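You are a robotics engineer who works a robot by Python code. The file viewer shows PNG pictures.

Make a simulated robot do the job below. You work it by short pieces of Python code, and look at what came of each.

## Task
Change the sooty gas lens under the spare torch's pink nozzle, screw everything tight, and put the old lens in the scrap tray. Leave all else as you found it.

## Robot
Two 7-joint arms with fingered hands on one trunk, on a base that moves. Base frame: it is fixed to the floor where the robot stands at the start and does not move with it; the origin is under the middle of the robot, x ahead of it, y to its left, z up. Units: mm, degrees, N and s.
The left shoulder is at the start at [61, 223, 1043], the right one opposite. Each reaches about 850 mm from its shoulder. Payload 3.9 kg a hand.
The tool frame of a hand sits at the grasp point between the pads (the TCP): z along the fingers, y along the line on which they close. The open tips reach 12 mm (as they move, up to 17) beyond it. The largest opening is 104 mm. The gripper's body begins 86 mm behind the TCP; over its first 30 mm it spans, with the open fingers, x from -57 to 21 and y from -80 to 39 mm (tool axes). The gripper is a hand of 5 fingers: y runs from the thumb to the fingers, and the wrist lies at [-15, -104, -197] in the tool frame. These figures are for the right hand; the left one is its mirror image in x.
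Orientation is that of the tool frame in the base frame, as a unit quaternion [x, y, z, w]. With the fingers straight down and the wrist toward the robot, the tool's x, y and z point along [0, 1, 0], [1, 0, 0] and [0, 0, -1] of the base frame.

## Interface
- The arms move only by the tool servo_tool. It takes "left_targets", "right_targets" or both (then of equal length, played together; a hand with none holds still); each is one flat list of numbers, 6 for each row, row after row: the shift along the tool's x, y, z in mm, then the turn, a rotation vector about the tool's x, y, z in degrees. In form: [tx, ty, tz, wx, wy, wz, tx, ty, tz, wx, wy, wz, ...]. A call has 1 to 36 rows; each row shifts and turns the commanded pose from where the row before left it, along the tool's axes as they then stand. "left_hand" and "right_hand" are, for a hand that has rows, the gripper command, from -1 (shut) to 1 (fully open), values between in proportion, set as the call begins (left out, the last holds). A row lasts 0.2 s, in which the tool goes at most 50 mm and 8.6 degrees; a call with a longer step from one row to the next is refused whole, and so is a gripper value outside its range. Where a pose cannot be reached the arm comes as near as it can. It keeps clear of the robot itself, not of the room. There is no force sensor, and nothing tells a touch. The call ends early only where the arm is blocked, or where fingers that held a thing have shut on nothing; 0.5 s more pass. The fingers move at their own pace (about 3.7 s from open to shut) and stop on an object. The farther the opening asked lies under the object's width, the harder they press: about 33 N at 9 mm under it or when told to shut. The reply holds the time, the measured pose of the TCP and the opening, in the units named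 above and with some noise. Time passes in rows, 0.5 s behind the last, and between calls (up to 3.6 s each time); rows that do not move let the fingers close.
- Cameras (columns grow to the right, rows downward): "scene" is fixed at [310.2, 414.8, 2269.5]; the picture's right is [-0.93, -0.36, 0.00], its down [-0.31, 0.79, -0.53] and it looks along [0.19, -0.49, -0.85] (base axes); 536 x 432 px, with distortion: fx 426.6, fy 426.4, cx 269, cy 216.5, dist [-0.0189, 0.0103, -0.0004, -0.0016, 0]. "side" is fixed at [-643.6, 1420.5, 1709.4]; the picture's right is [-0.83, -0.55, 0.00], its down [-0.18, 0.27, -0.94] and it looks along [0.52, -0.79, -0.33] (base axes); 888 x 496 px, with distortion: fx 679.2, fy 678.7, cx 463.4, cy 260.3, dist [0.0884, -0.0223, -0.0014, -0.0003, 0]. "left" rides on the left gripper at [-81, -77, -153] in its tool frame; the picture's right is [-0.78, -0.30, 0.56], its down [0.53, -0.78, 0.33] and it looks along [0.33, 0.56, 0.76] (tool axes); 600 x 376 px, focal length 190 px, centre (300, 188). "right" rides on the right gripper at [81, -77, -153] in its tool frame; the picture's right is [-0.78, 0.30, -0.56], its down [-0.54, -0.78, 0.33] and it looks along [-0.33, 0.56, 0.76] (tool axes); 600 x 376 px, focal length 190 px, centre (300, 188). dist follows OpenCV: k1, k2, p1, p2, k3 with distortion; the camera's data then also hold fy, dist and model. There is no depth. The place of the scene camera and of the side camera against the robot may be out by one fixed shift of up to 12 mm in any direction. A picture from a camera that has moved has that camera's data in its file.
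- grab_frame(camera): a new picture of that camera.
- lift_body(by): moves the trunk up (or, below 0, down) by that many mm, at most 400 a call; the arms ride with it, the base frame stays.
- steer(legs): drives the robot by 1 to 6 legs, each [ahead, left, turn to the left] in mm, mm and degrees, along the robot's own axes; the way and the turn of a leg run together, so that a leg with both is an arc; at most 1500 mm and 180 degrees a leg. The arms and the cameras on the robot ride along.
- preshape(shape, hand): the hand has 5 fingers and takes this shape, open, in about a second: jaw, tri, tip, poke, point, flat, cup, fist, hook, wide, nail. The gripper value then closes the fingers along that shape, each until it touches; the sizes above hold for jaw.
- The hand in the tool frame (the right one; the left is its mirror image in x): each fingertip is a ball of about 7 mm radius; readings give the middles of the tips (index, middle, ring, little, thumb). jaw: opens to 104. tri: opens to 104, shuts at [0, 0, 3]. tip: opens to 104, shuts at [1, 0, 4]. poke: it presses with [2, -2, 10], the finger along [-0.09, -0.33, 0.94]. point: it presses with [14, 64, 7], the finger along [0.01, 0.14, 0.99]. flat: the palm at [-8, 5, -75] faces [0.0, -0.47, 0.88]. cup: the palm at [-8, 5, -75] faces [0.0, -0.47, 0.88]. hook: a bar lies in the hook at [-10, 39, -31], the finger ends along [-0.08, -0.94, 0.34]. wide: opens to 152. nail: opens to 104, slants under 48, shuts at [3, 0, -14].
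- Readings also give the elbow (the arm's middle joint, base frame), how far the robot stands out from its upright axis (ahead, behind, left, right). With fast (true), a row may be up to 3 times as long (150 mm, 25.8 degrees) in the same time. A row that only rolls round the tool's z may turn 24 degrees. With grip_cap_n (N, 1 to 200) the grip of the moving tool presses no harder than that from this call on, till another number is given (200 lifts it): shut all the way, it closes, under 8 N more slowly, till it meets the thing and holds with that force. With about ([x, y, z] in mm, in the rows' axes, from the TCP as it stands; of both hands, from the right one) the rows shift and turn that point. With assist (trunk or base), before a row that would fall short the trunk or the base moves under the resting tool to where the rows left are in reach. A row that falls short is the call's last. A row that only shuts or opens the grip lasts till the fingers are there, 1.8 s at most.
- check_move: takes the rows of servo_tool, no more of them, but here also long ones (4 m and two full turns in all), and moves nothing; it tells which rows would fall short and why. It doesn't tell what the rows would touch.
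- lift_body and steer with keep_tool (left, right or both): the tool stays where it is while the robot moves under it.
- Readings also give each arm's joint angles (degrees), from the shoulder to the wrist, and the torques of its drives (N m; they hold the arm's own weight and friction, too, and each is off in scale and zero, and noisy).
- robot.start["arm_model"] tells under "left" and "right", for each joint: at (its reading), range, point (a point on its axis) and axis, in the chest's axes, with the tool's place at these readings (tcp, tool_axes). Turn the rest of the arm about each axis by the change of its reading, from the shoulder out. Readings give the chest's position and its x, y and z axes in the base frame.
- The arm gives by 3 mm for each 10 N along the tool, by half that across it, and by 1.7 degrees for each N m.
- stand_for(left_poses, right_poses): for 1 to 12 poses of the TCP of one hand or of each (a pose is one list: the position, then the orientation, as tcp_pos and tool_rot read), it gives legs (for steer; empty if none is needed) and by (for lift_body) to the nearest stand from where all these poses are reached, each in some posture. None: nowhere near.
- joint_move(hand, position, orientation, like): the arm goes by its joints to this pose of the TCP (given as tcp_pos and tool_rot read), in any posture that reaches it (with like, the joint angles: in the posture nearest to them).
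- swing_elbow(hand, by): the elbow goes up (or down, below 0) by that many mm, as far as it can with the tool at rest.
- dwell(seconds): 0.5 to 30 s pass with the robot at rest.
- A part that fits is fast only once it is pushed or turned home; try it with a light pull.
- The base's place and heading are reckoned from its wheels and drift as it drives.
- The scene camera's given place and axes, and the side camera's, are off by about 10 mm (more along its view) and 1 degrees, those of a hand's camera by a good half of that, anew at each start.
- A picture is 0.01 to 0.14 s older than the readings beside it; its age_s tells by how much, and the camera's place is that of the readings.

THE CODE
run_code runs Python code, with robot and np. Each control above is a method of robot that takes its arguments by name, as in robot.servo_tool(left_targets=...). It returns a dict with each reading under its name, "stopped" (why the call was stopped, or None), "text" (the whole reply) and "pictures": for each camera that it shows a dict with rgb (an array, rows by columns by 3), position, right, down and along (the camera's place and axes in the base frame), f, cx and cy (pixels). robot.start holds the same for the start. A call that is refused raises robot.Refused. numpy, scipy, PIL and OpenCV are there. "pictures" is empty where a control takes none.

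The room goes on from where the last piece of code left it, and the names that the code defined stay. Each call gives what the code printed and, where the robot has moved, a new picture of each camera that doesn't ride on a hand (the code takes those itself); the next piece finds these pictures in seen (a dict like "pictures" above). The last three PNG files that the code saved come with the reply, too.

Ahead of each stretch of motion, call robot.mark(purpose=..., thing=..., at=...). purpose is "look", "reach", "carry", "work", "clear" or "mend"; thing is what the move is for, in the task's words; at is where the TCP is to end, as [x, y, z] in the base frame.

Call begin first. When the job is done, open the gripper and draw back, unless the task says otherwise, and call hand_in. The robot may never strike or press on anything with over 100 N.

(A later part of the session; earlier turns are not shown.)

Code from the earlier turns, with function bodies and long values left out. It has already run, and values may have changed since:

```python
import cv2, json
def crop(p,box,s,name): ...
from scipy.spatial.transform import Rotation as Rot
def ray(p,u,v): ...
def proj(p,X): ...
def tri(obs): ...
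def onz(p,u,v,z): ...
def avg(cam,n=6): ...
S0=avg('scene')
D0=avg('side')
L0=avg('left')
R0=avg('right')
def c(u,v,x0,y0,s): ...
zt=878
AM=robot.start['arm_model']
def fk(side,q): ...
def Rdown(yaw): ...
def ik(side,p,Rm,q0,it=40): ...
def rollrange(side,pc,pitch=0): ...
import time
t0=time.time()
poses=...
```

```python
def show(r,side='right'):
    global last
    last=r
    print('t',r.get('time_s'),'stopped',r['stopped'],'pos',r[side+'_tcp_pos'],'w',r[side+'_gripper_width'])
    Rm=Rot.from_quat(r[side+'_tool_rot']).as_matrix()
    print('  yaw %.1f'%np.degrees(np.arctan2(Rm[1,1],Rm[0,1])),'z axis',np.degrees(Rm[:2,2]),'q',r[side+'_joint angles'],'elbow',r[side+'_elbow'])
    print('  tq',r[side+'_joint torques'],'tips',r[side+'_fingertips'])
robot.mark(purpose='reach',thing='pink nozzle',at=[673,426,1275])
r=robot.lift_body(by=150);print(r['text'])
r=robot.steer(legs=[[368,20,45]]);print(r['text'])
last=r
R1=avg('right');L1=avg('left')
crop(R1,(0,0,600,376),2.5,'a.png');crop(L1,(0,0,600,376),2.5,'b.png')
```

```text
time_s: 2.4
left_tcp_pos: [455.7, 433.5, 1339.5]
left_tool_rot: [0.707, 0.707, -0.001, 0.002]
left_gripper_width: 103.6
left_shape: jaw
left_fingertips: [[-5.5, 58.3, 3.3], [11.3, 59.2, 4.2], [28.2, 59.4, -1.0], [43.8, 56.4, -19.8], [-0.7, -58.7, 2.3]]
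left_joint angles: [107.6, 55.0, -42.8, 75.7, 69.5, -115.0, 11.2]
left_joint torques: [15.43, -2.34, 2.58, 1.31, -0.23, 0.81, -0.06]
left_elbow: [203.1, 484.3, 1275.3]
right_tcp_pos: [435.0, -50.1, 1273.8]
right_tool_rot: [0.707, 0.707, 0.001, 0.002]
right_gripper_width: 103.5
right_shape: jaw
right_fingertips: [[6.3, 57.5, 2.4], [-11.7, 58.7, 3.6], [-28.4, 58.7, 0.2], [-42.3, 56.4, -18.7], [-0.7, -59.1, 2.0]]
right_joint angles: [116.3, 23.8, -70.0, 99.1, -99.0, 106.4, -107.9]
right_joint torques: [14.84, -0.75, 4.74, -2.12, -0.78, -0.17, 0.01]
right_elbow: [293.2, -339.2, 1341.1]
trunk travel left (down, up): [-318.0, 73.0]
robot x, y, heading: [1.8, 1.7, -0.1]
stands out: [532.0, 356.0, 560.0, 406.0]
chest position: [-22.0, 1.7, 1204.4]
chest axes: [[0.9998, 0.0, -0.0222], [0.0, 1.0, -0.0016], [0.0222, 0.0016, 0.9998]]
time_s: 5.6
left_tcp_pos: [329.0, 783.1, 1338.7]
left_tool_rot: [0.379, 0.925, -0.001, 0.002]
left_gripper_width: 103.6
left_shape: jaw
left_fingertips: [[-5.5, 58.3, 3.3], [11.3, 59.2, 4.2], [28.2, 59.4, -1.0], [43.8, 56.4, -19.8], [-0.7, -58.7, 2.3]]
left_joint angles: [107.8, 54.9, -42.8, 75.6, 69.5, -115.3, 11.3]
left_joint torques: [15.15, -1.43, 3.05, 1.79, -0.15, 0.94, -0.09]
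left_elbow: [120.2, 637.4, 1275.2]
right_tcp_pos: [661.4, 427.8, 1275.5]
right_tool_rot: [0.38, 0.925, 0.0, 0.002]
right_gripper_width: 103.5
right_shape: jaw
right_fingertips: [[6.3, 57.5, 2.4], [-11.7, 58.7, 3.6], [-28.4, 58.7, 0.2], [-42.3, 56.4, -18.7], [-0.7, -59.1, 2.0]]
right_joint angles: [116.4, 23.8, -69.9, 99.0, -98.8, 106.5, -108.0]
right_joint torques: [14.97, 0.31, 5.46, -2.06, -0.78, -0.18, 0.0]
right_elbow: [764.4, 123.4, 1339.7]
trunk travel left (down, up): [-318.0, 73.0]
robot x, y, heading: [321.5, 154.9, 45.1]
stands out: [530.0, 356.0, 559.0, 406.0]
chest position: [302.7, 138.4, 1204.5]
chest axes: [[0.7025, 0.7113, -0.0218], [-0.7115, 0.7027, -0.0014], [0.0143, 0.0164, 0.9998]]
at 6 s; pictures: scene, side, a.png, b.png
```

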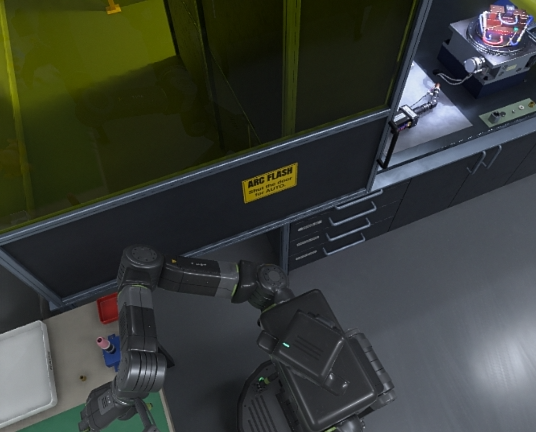

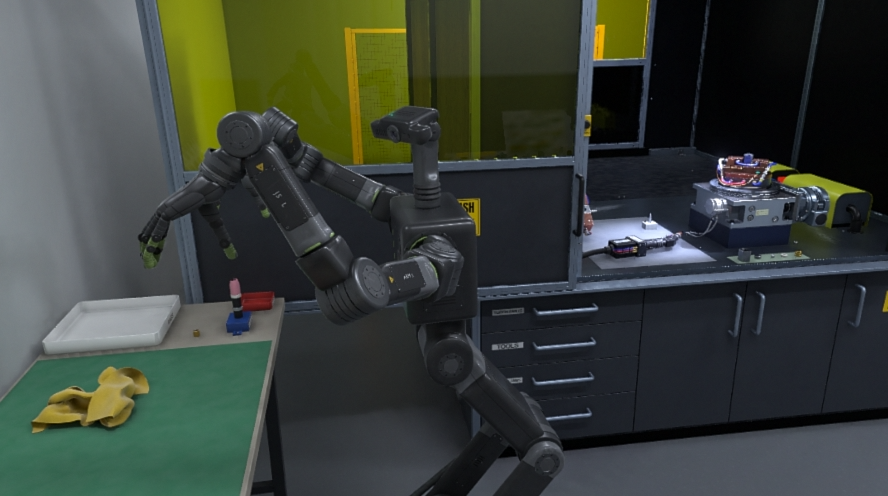

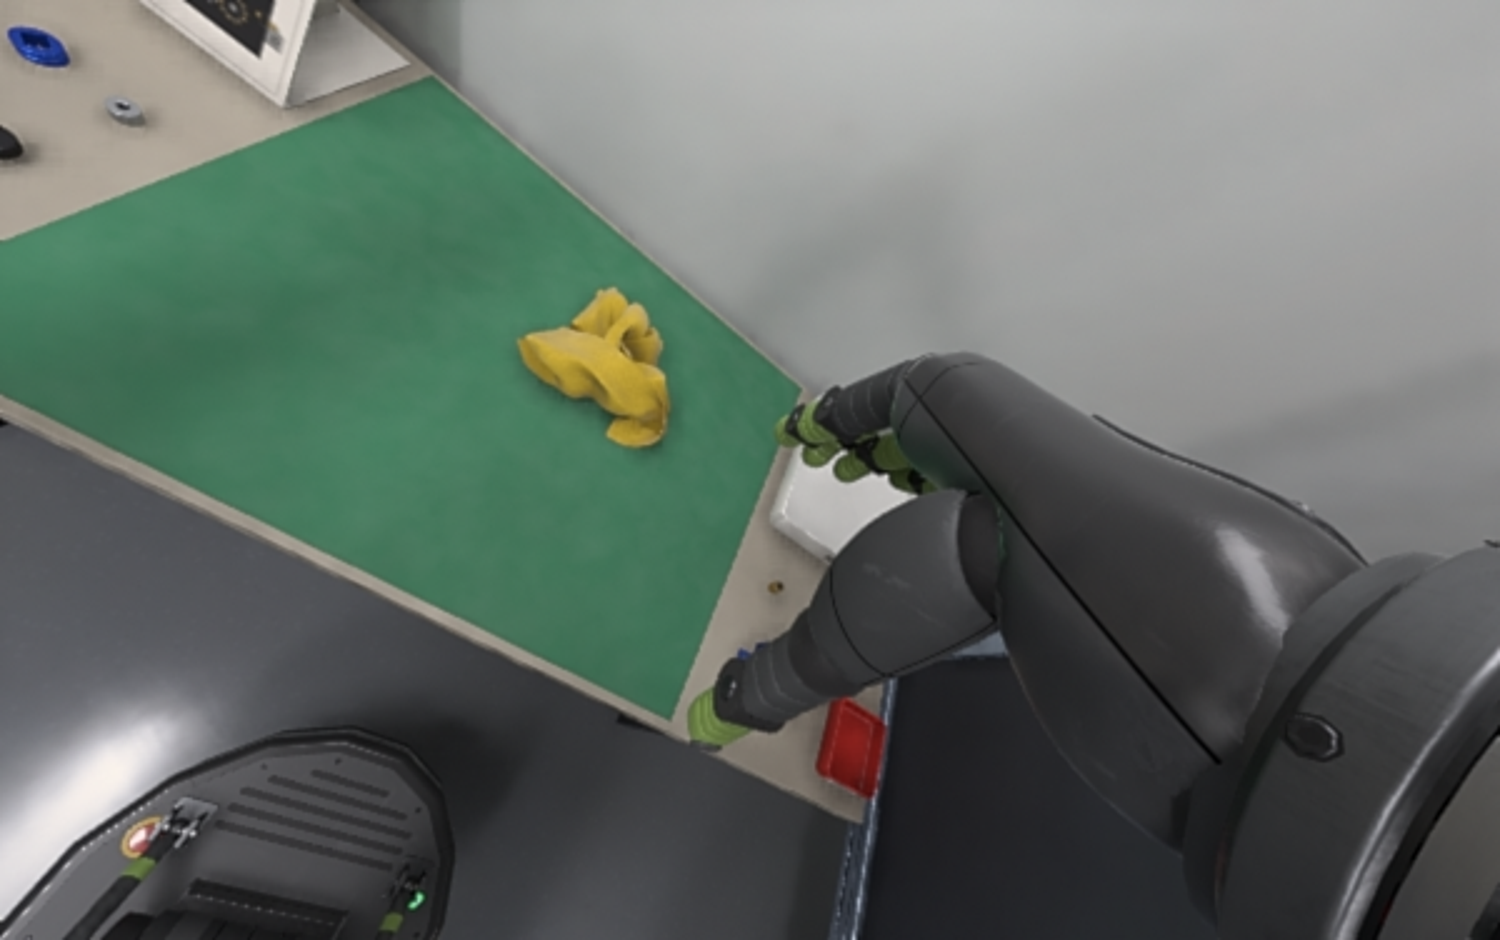

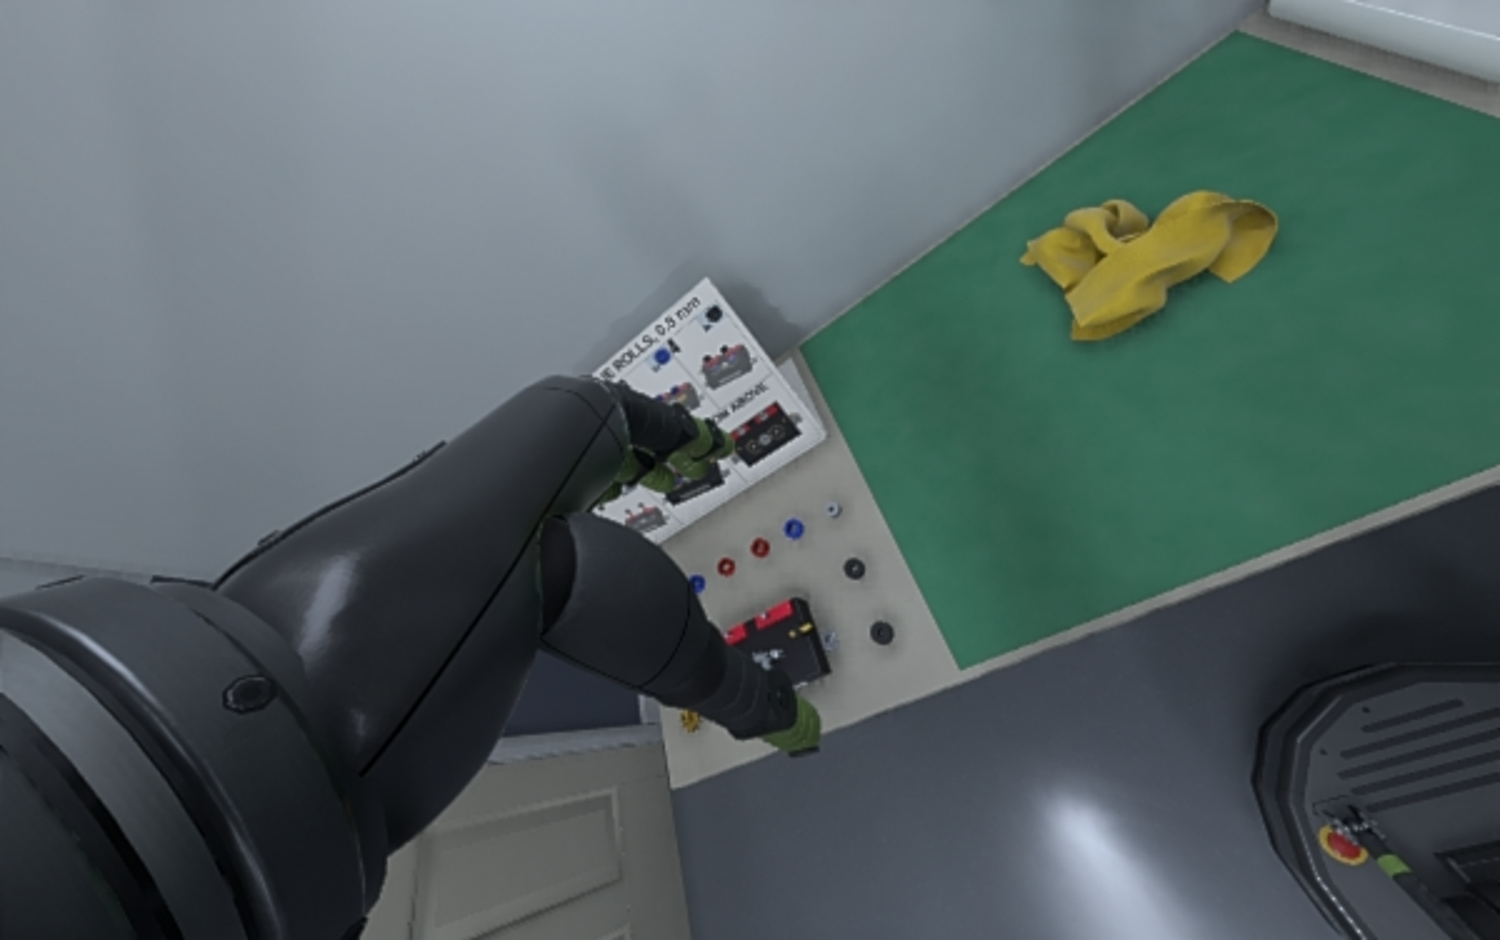

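```python
from scipy.spatial.transform import Slerp
def meas(r=None):
    r=r or last
    return np.array(r['right_tcp_pos'],float),Rot.from_quat(r['right_tool_rot']).as_matrix()
def yawof(Rm): return np.degrees(np.arctan2(Rm[1,1],Rm[0,1]))
def rows_from(p0,R0,poses):
    out=[]
    for p,Rm in poses:
        out+=list(R0.T@(p-p0))+list(np.degrees(Rot.from_matrix(R0.T@Rm).as_rotvec()))
        p0,R0=p,Rm
    return [float(x) for x in out]
def seg(p0,y0,p1,y1,step=40,ast=8):
    p0=np.array(p0,float);p1=np.array(p1,float)
    n=int(max(1,np.ceil(np.linalg.norm(p1-p0)/step-1e-6),np.ceil(abs(y1-y0)/ast-1e-6)))
    return [(p0+(p1-p0)*k/n,Rdown(y0+(y1-y0)*k/n)) for k in range(1,n+1)]
p0,Rm0=meas()
T=np.array([899,273,1000.])
for ys,ye in((-75,195),(-60,180),(-90,210)):
    poses=[(T+[0,0,60],Rdown(ys)),(T,Rdown(ys))]+seg(T,ys,T,ye,ast=15)
    r=robot.check_move(right_targets=rows_from(p0,Rm0,poses));print(ys,ye,r['text'])
print(r.keys())
```

```text
-75 195 right hand would fall short: row 12, 13, 14, 15, 16, 17, 18, 19, 20 (row 12: joint 7 at its end (1 is at the shoulder); short by 1.0 mm and 4.0 degrees; another posture of the arm reaches the last pose; with assist the robot looks for a place from which the rows are in reach)
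right fingertips at the last pose, as now bent (base frame): [[844.0, 251.0, 996.0], [838.0, 267.0, 995.0], [834.0, 284.0, 999.0], [832.0, 299.0, 1018.0], [955.0, 287.0, 997.0]]
-60 180 right hand would fall short: row 11, 12, 13, 14, 15, 16, 17, 18 (row 11: joint 7 at its end (1 is at the shoulder); short by 1.0 mm and 4.0 degrees; another posture of the arm reaches the last pose; with assist the robot looks for a place from which the rows are in reach)
right fingertips at the last pose, as now bent (base frame): [[840.0, 266.0, 996.0], [839.0, 283.0, 995.0], [839.0, 300.0, 999.0], [841.0, 315.0, 1019.0], [957.0, 272.0, 997.0]]
-90 210 right hand would fall short: row 13, 14, 15, 16, 17, 18, 19, 20, 21, 22 (row 13: joint 7 at its end (1 is at the shoulder); short by 1.0 mm and 4.0 degrees; another posture of the arm reaches the last pose; with assist the robot looks for a place from which the rows are in reach)
right fingertips at the last pose, as now bent (base frame): [[851.0, 238.0, 996.0], [841.0, 252.0, 995.0], [833.0, 267.0, 999.0], [827.0, 281.0, 1018.0], [949.0, 301.0, 997.0]]
dict_keys(['stopped', 'text', 'right hand would fall short', 'right fingertips at the last pose, as now bent (base frame)', 'pictures'])
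at 6 s; pictures: scene, side
```

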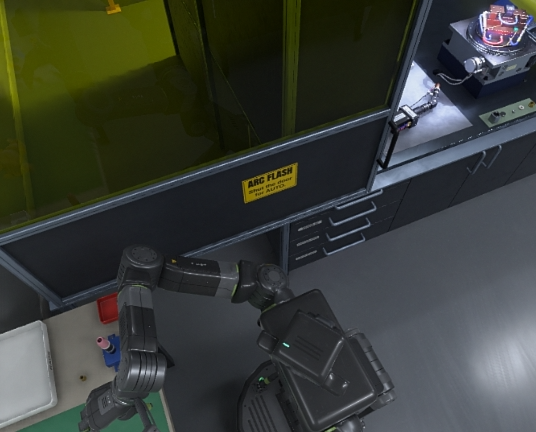

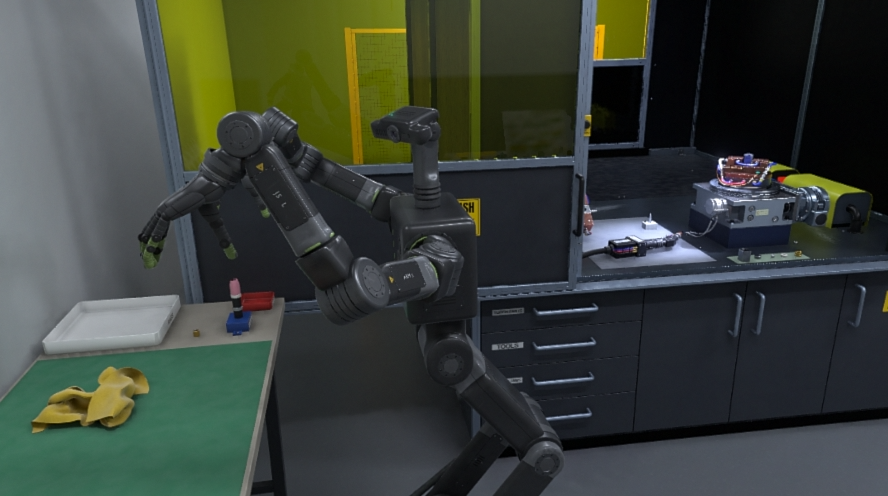

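```python
for z in(1000,985,1060):
    T=np.array([899,273,z*1.])
    poses=[(T+[0,0,60],Rdown(45)),(T,Rdown(45))]+seg(T,45,T,-225,ast=10)
    r=robot.check_move(right_targets=rows_from(p0,Rm0,poses));print(z,r['text'].split('\n')[0])
Cp=np.array(last['chest position']);Ca=np.array(last['chest axes'])
def trace(q0,T,yaws):
    q=np.array(q0,float)
    for y in yaws:
        q,ok=ik('right',Ca@(T-Cp),Ca@Rdown(y),q,60)
        e=Ca.T@fk('right',q)[2][3]+Cp
        print(y,ok,q.round(0),e.round(0))
T=np.array([899,273,1000.])
trace(last['right_joint angles'],T,range(45,-200,-20));print()
trace([80,24,0,99,20,-90,0],T,range(45,-120,-20));print()
trace([80,24,0,99,20,-90,0],T,range(45,240,20))
```

```text
1000 every row is in reach
985 every row is in reach
1060 every row is in reach
45 True [  81.   70.  -79.  111. -118.   65. -134.] [ 795. -111. 1185.]
25 True [  82.   65.  -80.  113. -127.   79. -110.] [ 803.  -87. 1182.]
5 True [  82.   59.  -80.  111. -131.   94.  -91.] [ 811.  -53. 1179.]
-15 True [  82.   53.  -80.  106. -130.  107.  -74.] [ 815.  -16. 1175.]
-35 True [  96.   47.  -99.   98. -116.  109.  -52.] [ 817.   19. 1223.]
-55 True [ 106.   40. -113.   88.  -99.  107.  -35.] [ 809.   55. 1263.]
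-75 True [ 109.   33. -122.   78.  -84.  107.  -23.] [ 799.   85. 1281.]
-95 True [ 106.   31. -121.   67.  -75.  111.  -11.] [ 798.  100. 1269.]
-115 True [ 106.   28. -127.   57.  -61.  111.    1.] [ 793.  114. 1271.]
-135 True [ 106.   28. -131.   50.  -49.  110.   13.] [ 792.  117. 1268.]
-155 True [ 105.   30. -130.   47.  -40.  108.   29.] [ 798.  103. 1262.]
-175 True [ 106.   35. -129.   50.  -34.  102.   46.] [ 805.   76. 1262.]
-195 True [ 109.   42. -130.   57.  -29.   91.   63.] [ 810.   39. 1268.]

45 True [ 35.  43. -11. 111.  41. -95.  22.] [ 754.  -39. 1015.]
25 True [  38.   40.  -16.  113.   28. -105.   41.] [ 753.  -16. 1011.]
5 True [  47.   44.  -31.  111.   26. -112.   66.] [ 776.  -13. 1046.]
-15 True [  73.   51.  -68.  106.   44. -112.  101.] [ 811.  -12. 1143.]
-35 True [  92.   47.  -92.   98.   61. -112.  126.] [ 817.   18. 1206.]
-55 True [ 102.   41. -108.   88.   78. -110.  144.] [ 812.   52. 1248.]
-75 True [ 106.   35. -117.   78.   93. -110.  157.] [ 803.   80. 1268.]
-95 True [ 108.   30. -124.   67.  107. -110.  169.] [ 795.  103. 1276.]
-115 False [ 112.   21. -145.   54.  133. -105.  170.] [ 775.  141. 1296.]

45 True [ 35.  43. -11. 111.  41. -95.  22.] [ 754.  -39. 1015.]
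65 True [ 36.  46. -10. 106.  56. -90.   2.] [ 758.  -52. 1026.]
85 True [ 39.  47. -11.  98.  70. -90. -20.] [ 766.  -49. 1037.]
105 True [ 45.  46. -14.  88.  80. -95. -41.] [ 776.  -32. 1050.]
125 True [  52.   43.  -19.   77.   86. -104.  -61.] [ 787.   -5. 1065.]
145 True [  65.   46.  -41.   67.   99. -106.  -80.] [ 805.    4. 1113.]
165 True [  77.   44.  -62.   57.  108. -110. -101.] [ 813.   29. 1154.]
185 True [  93.   40.  -96.   50.  124. -110. -125.] [ 813.   60. 1210.]
205 True [ 100.   33. -116.   47.  130. -112. -147.] [ 804.   94. 1241.]
225 True [ 106.   27. -132.   50.  132. -110. -167.] [ 792.  118. 1269.]
at 6 s; pictures: scene, side
```

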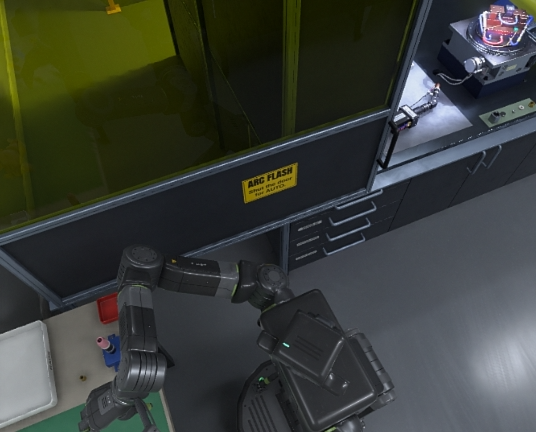

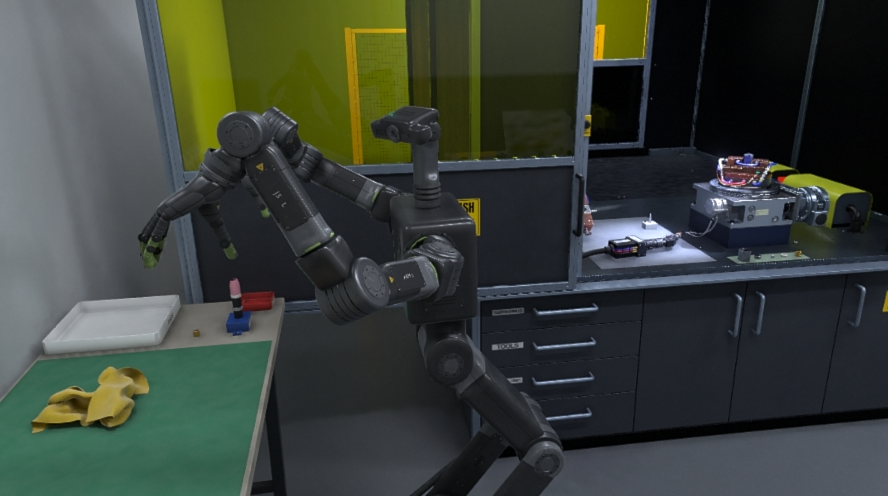

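```python
cmd=dict(p=meas()[0],R=meas()[1],yaw=yawof(meas()[1]))
LOG=[]
def play(poses,hand=None,cap=None,quiet=False,**kw):
    global last
    assert len(poses)<=36,len(poses)
    a=dict(right_targets=rows_from(cmd['p'],cmd['R'],poses),**kw)
    if hand is not None:a['right_hand']=float(hand)
    if cap is not None:a['grip_cap_n']=cap
    r=robot.servo_tool(**a)
    for p,Rm in poses:
        cmd['yaw']+=(yawof(Rm)-cmd['yaw']+180)%360-180
    cmd['p'],cmd['R']=poses[-1][0].copy(),poses[-1][1].copy()
    last=r;LOG.append((dict(cmd),{k:v for k,v in r.items() if k!='pictures'}))
    if not quiet: show(r)
    p,Rm=meas(r);print('  cmd',cmd['p'],round(cmd['yaw'],1),'err',p-cmd['p'],'rot err',np.degrees(Rot.from_matrix(Rm@cmd['R'].T).as_rotvec()),'w',r['right_gripper_width'],r['stopped'])
    return r
def path(*wps):
    # wps: (p,yaw[,step[,ast]])
    p,y=cmd['p'],cmd['yaw'];out=[]
    for w in wps:
        out+=seg(p,y,w[0],w[1],*w[2:]);p,y=np.array(w[0],float),w[1]
    return out
def hold(n): return [(cmd['p'].copy(),cmd['R'].copy())]*n
def g(w): return w/52-1
robot.mark(purpose='reach',thing='pink nozzle',at=[899,273,1000])
r=robot.preshape(shape='tri',hand='right');show(r)
r=play(path(([850,335,1120],-35)),hand=g(60))
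print(r['pictures'].keys())
V={}
V['A']=avg('right');crop(V['A'],(0,0,600,376),2.5,'a.png')
```

```text
t 6.5 stopped None pos [661.5, 428.1, 1275.5] w 101.9
  yaw 45.3 z axis [ 0.11 -0.04] q [116.4, 23.8, -70.0, 99.0, -98.8, 106.5, -108.0] elbow [764.4, 123.4, 1339.7]
  tq [14.37, -0.48, 5.51, -2.27, -0.76, -0.21, 0.02] tips [[9.0, 58.4, 3.4], [-9.5, 58.5, 4.4], [-25.0, -8.1, -51.9], [-37.4, -8.3, -56.4], [-0.7, -59.1, 2.0]]
t 9.9 stopped None pos [849.9, 336.2, 1119.8] w 58.4
  yaw -35.0 z axis [-0.15  0.05] q [123.9, 30.7, -117.1, 90.7, -89.9, 106.1, -50.4] elbow [773.3, 80.4, 1354.3]
  tq [16.28, -1.7, 4.95, -2.47, -0.5, 0.54, 0.04] tips [[9.2, 36.5, 3.8], [-8.2, 37.2, 3.7], [-24.6, -7.0, -54.8], [-36.9, -8.3, -62.2], [-0.1, -38.4, 2.6]]
  cmd [ 850.  335. 1120.] -35.0 err [-0.1  1.2 -0.2] rot err [0.05 0.15 0.03] w 58.4 None
dict_keys([])
at 10 s; pictures: scene, side, a.png
```

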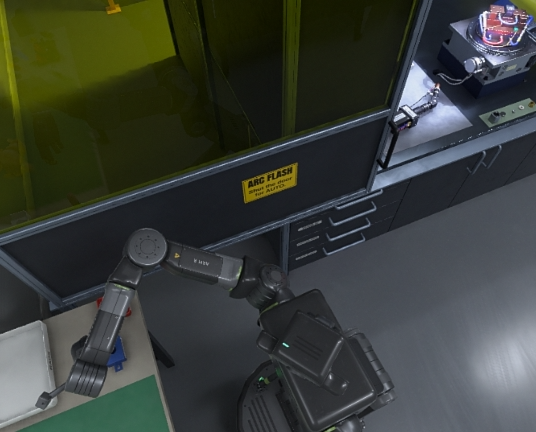

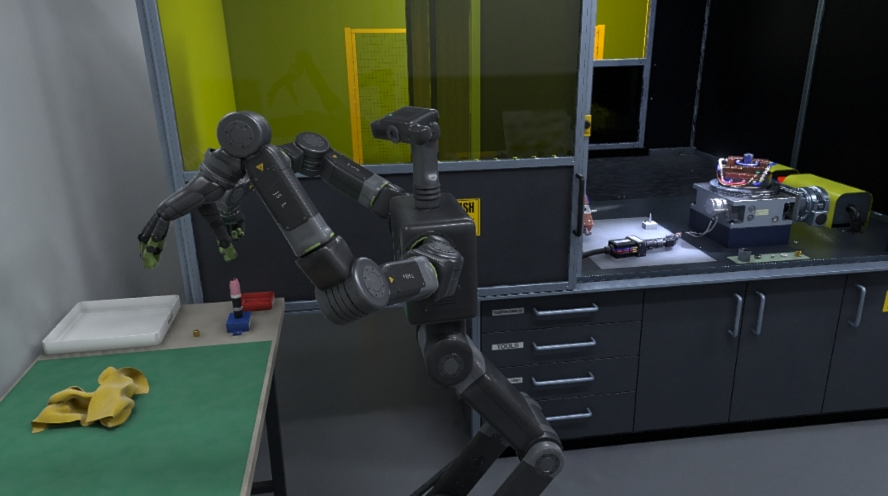

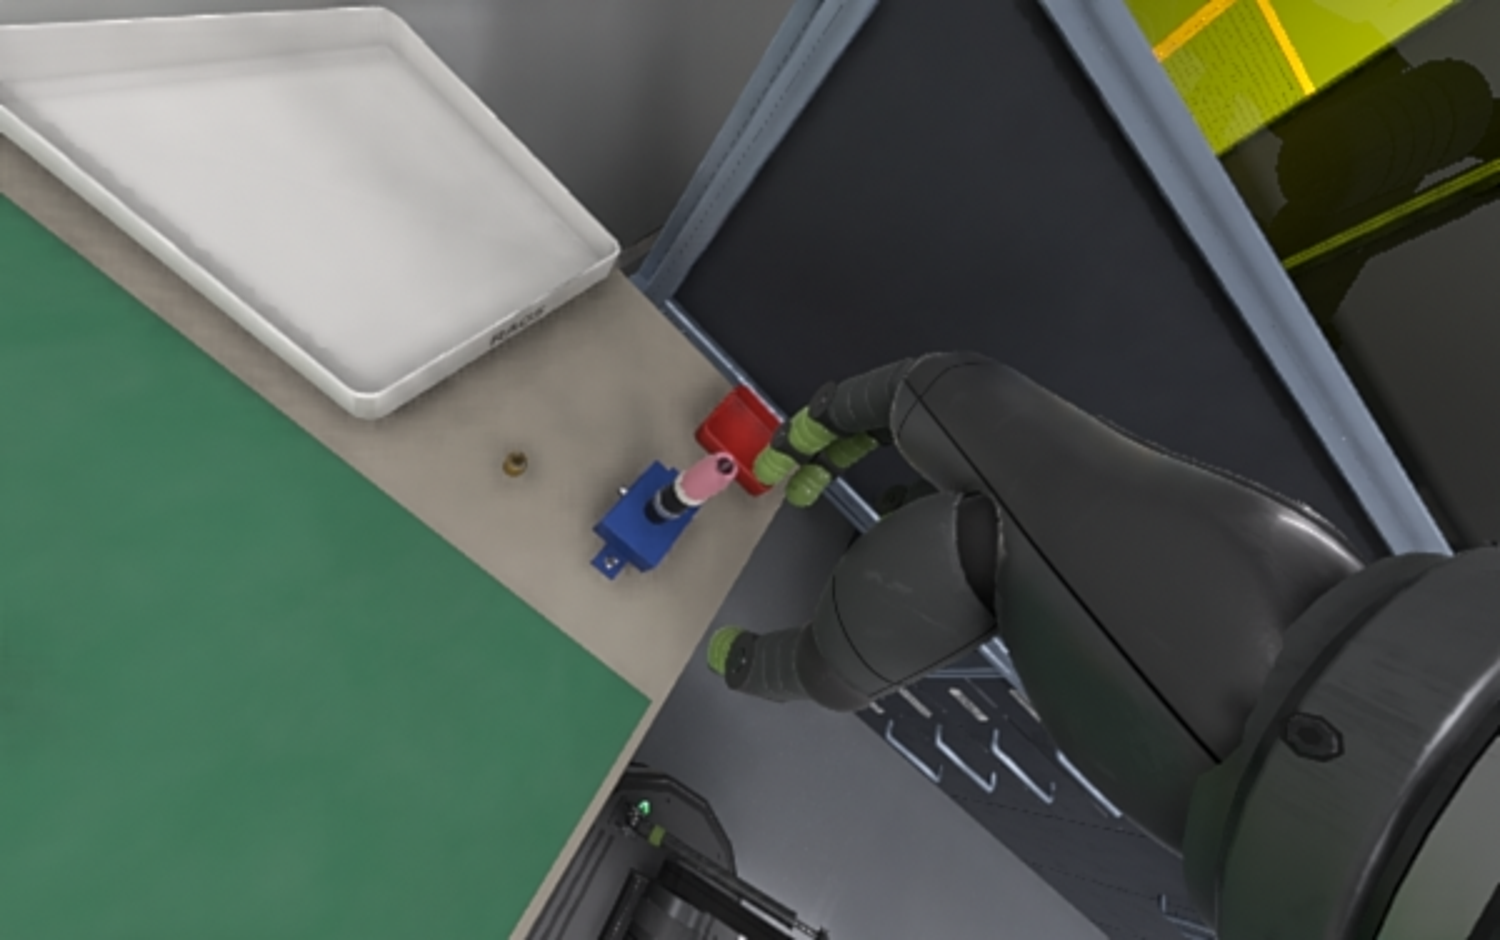

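```python
def snap(k,n=8):
    V[k]=avg('right',n);V[k]['cmd']=(cmd['p'].copy(),cmd['R'].copy());V[k]['tcp']=meas();V[k]['tips']=np.array(last['right_fingertips']);return V[k]
snap('A')
print(proj(V['A'],[899,273,1019])*2.5,proj(V['A'],[945,379,888])*2.5)
r=play(path(([888,288,1075],-110)));snap('B')
r=play(path(([899,273,1058],-190)));snap('C')
crop(V['A'],(170,130,330,250),8,'a.png')
crop(V['B'],(0,0,600,376),2.5,'b.png');crop(V['C'],(0,0,600,376),2.5,'c.png')
```

```text
[727.88 502.13] [511.59 497.76]
t 12.3 stopped None pos [888.5, 288.1, 1075.6] w 58.4
  yaw -110.0 z axis [-0.13 -0.09] q [116.7, 24.7, -132.6, 58.3, -55.8, 115.4, -3.9] elbow [773.6, 125.6, 1323.0]
  tq [17.64, -2.62, 3.56, -2.8, -0.04, 0.63, 0.07] tips [[9.2, 36.5, 3.8], [-8.2, 37.2, 3.7], [-24.6, -7.0, -54.8], [-36.9, -8.3, -62.2], [-0.1, -38.4, 2.6]]
  cmd [ 888.  288. 1075.] -110.0 err [0.5 0.1 0.6] rot err [-0.09  0.13 -0.04] w 58.4 None
t 14.9 stopped None pos [897.6, 272.8, 1057.3] w 58.4
  yaw 170.2 z axis [-0.34 -0.13] q [113.1, 41.0, -127.2, 55.2, -30.7, 99.8, 62.7] elbow [805.4, 44.0, 1288.0]
  tq [16.63, -3.98, 4.25, -1.47, 0.65, 0.47, -0.02] tips [[9.2, 36.5, 3.8], [-8.2, 37.2, 3.7], [-24.6, -7.0, -54.8], [-36.9, -8.3, -62.2], [-0.1, -38.4, 2.6]]
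  cmd [ 899.  273. 1058.] -190.0 err [-1.4 -0.2 -0.7] rot err [-0.13  0.34  0.18] w 58.4 None
at 15 s; pictures: scene, side, a.png, b.png, c.png
```

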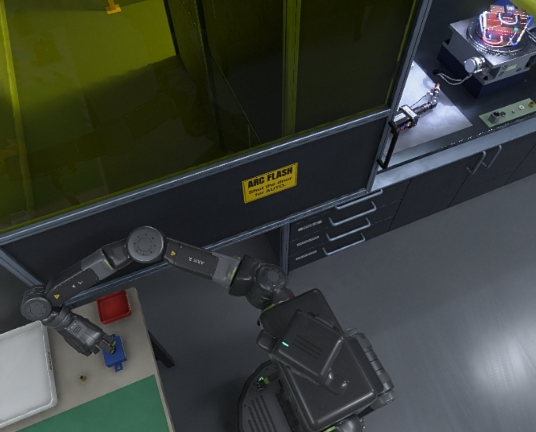

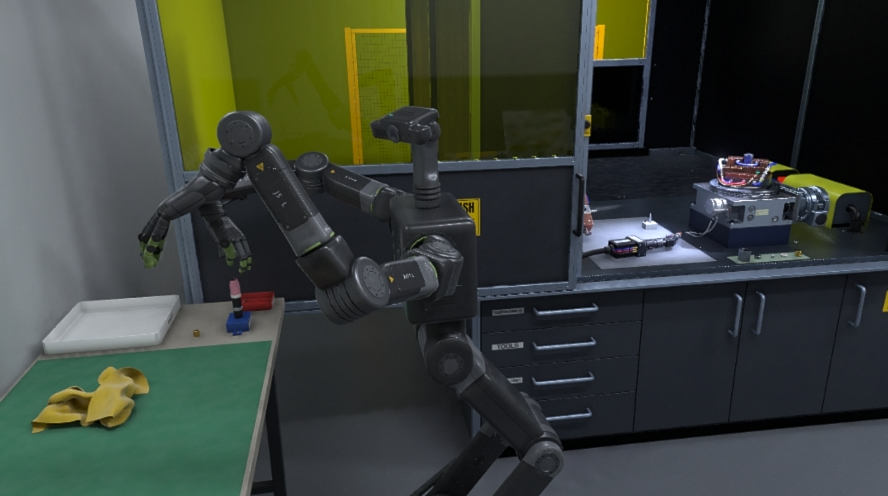

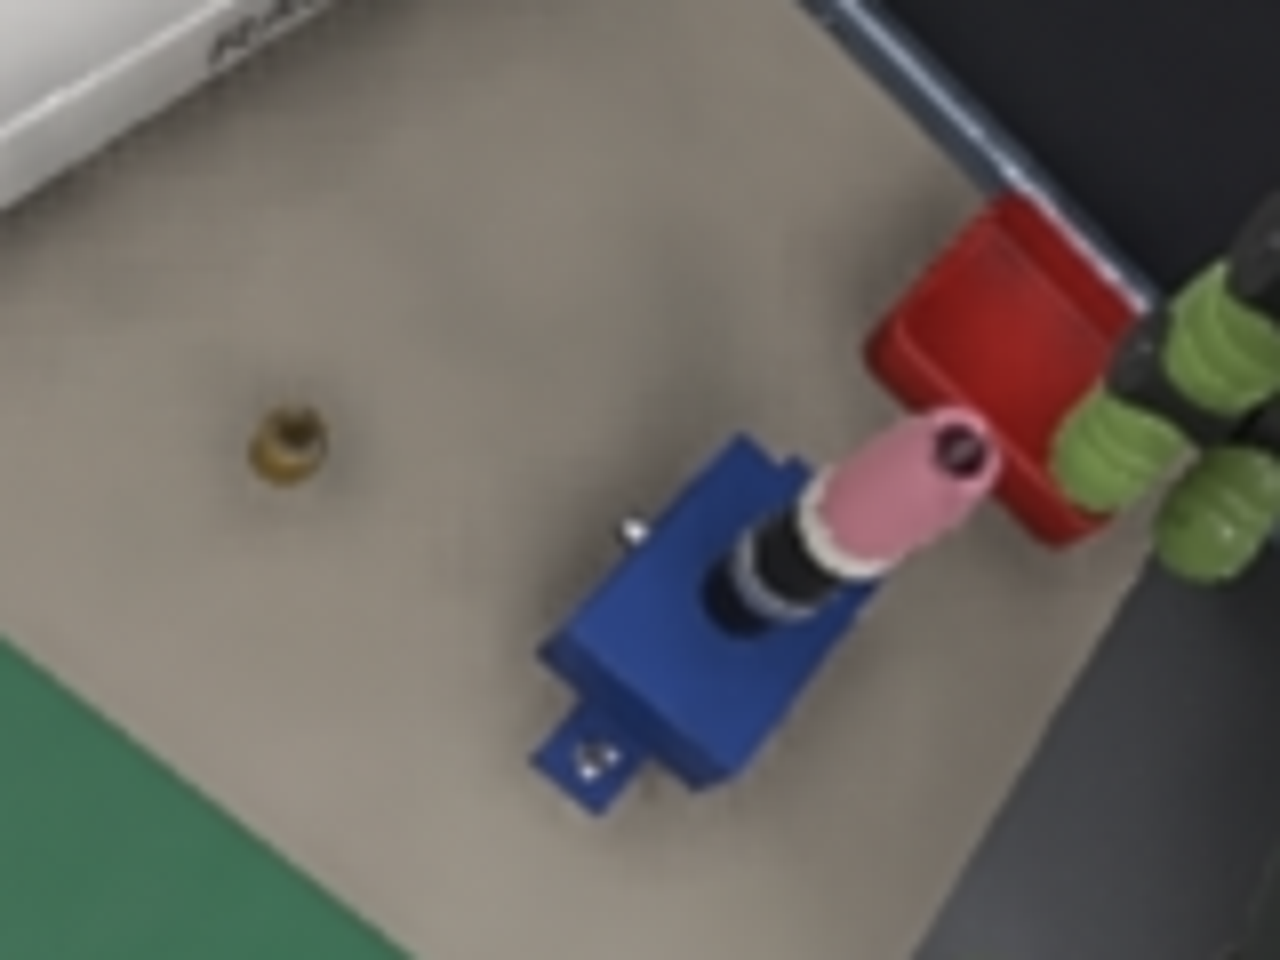

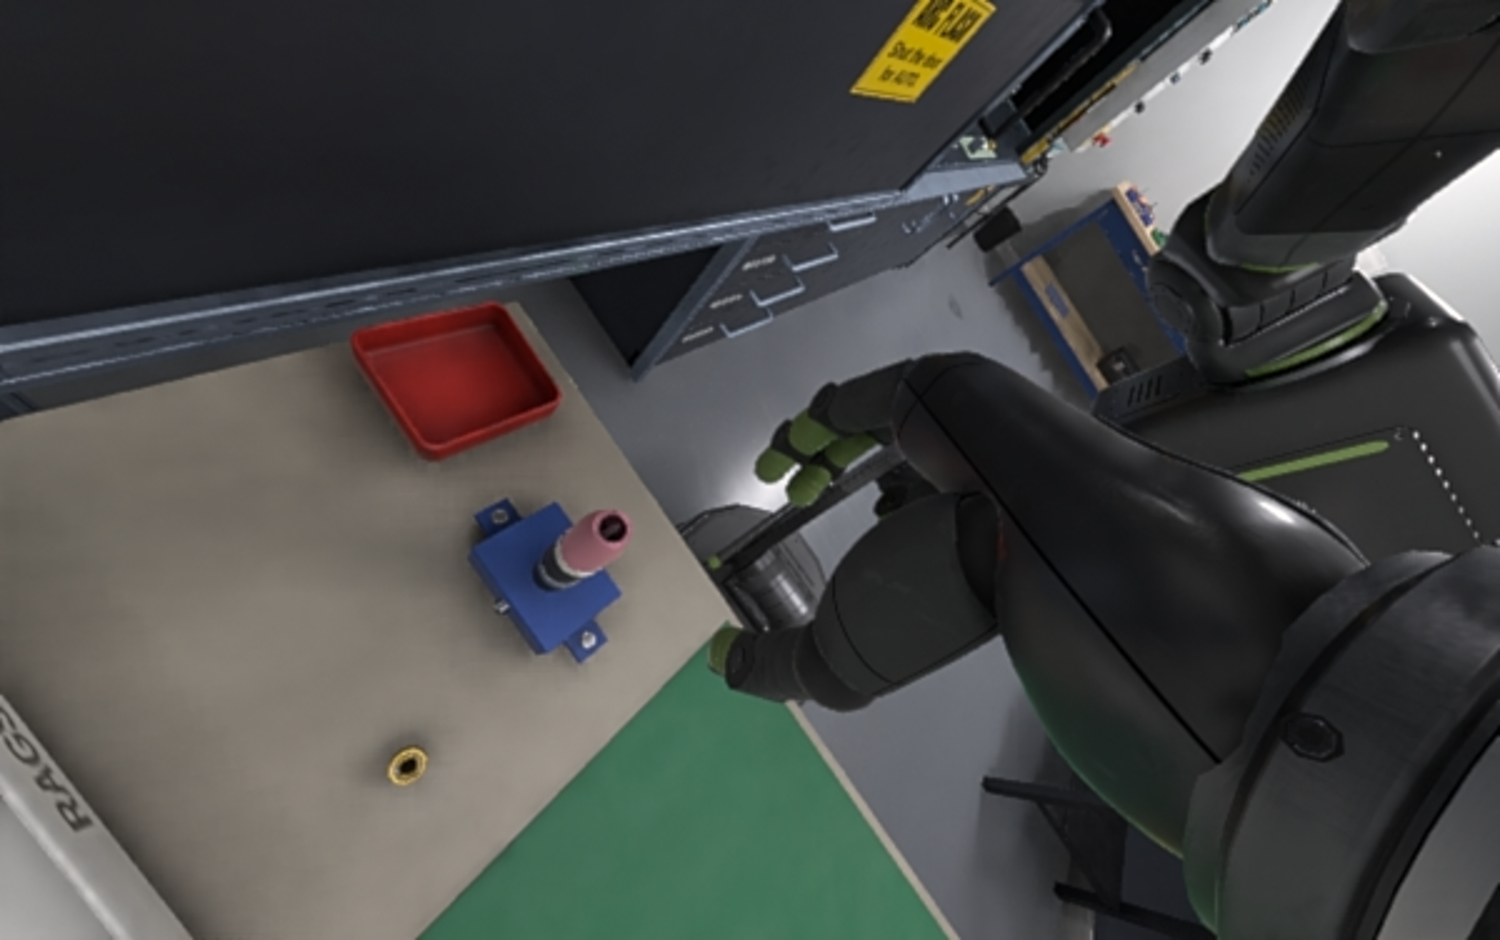

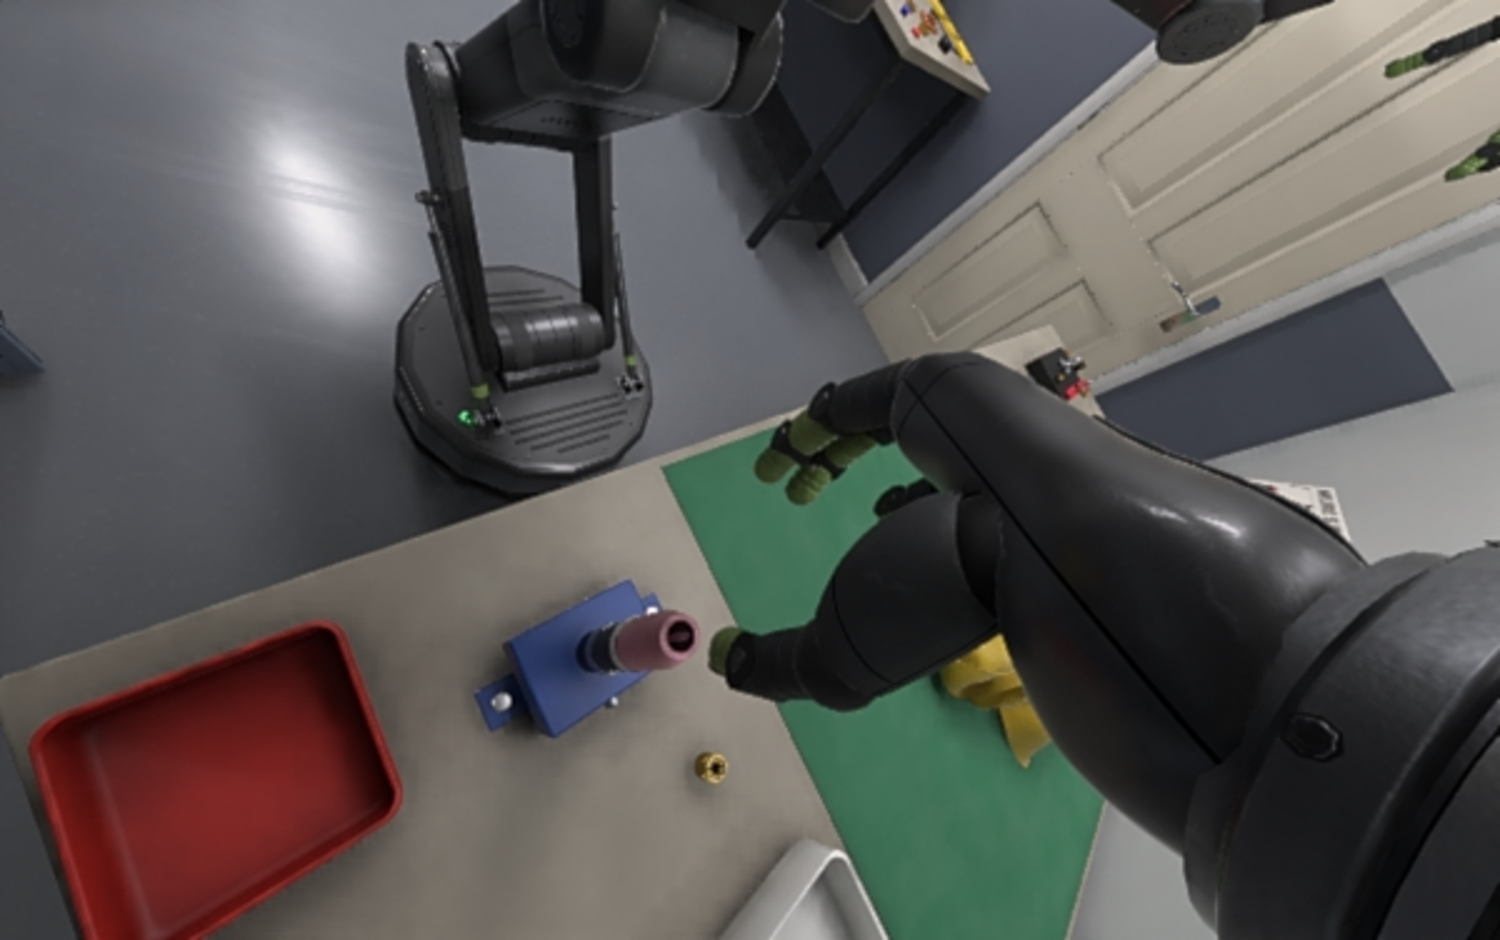

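```python
crop(V['B'],(140,190,270,325),9,'a.png');crop(V['C'],(180,140,340,325),7,'b.png');crop(V['C'],(220,225,300,285),16,'c.png')
for k in 'ABC':
    p,Rm=V[k]['tcp'];print(k,Rm.T@(V[k]['position']-p),Rm.T@V[k]['right']*100,Rm.T@V[k]['along']*100)
ps=[robot.grab_frame(camera='right')['pictures']['right'] for i in range(5)]
for p in ps:print(p['position'],p['along']*100)
```

```text
A [  80.79  -75.94 -152.66] [-77.47  29.91 -55.71] [-33.36  55.51  76.2 ]
B [  79.42  -75.11 -152.8 ] [-77.76  29.52 -55.53] [-33.25  55.65  76.14]
C [  83.37  -76.85 -151.34] [-77.63  29.49 -55.71] [-33.49  55.58  76.1 ]
[ 960.   177.9 1208.5] [-49.5   42.3  -75.91]
[ 960.   177.9 1208.5] [-49.5   42.3  -75.91]
[ 960.   177.9 1208.5] [-49.5   42.3  -75.91]
[ 960.   177.9 1208.5] [-49.5   42.3  -75.91]
[ 960.   177.9 1208.5] [-49.5   42.3  -75.91]
at 15 s; pictures: a.png, b.png, c.png
```

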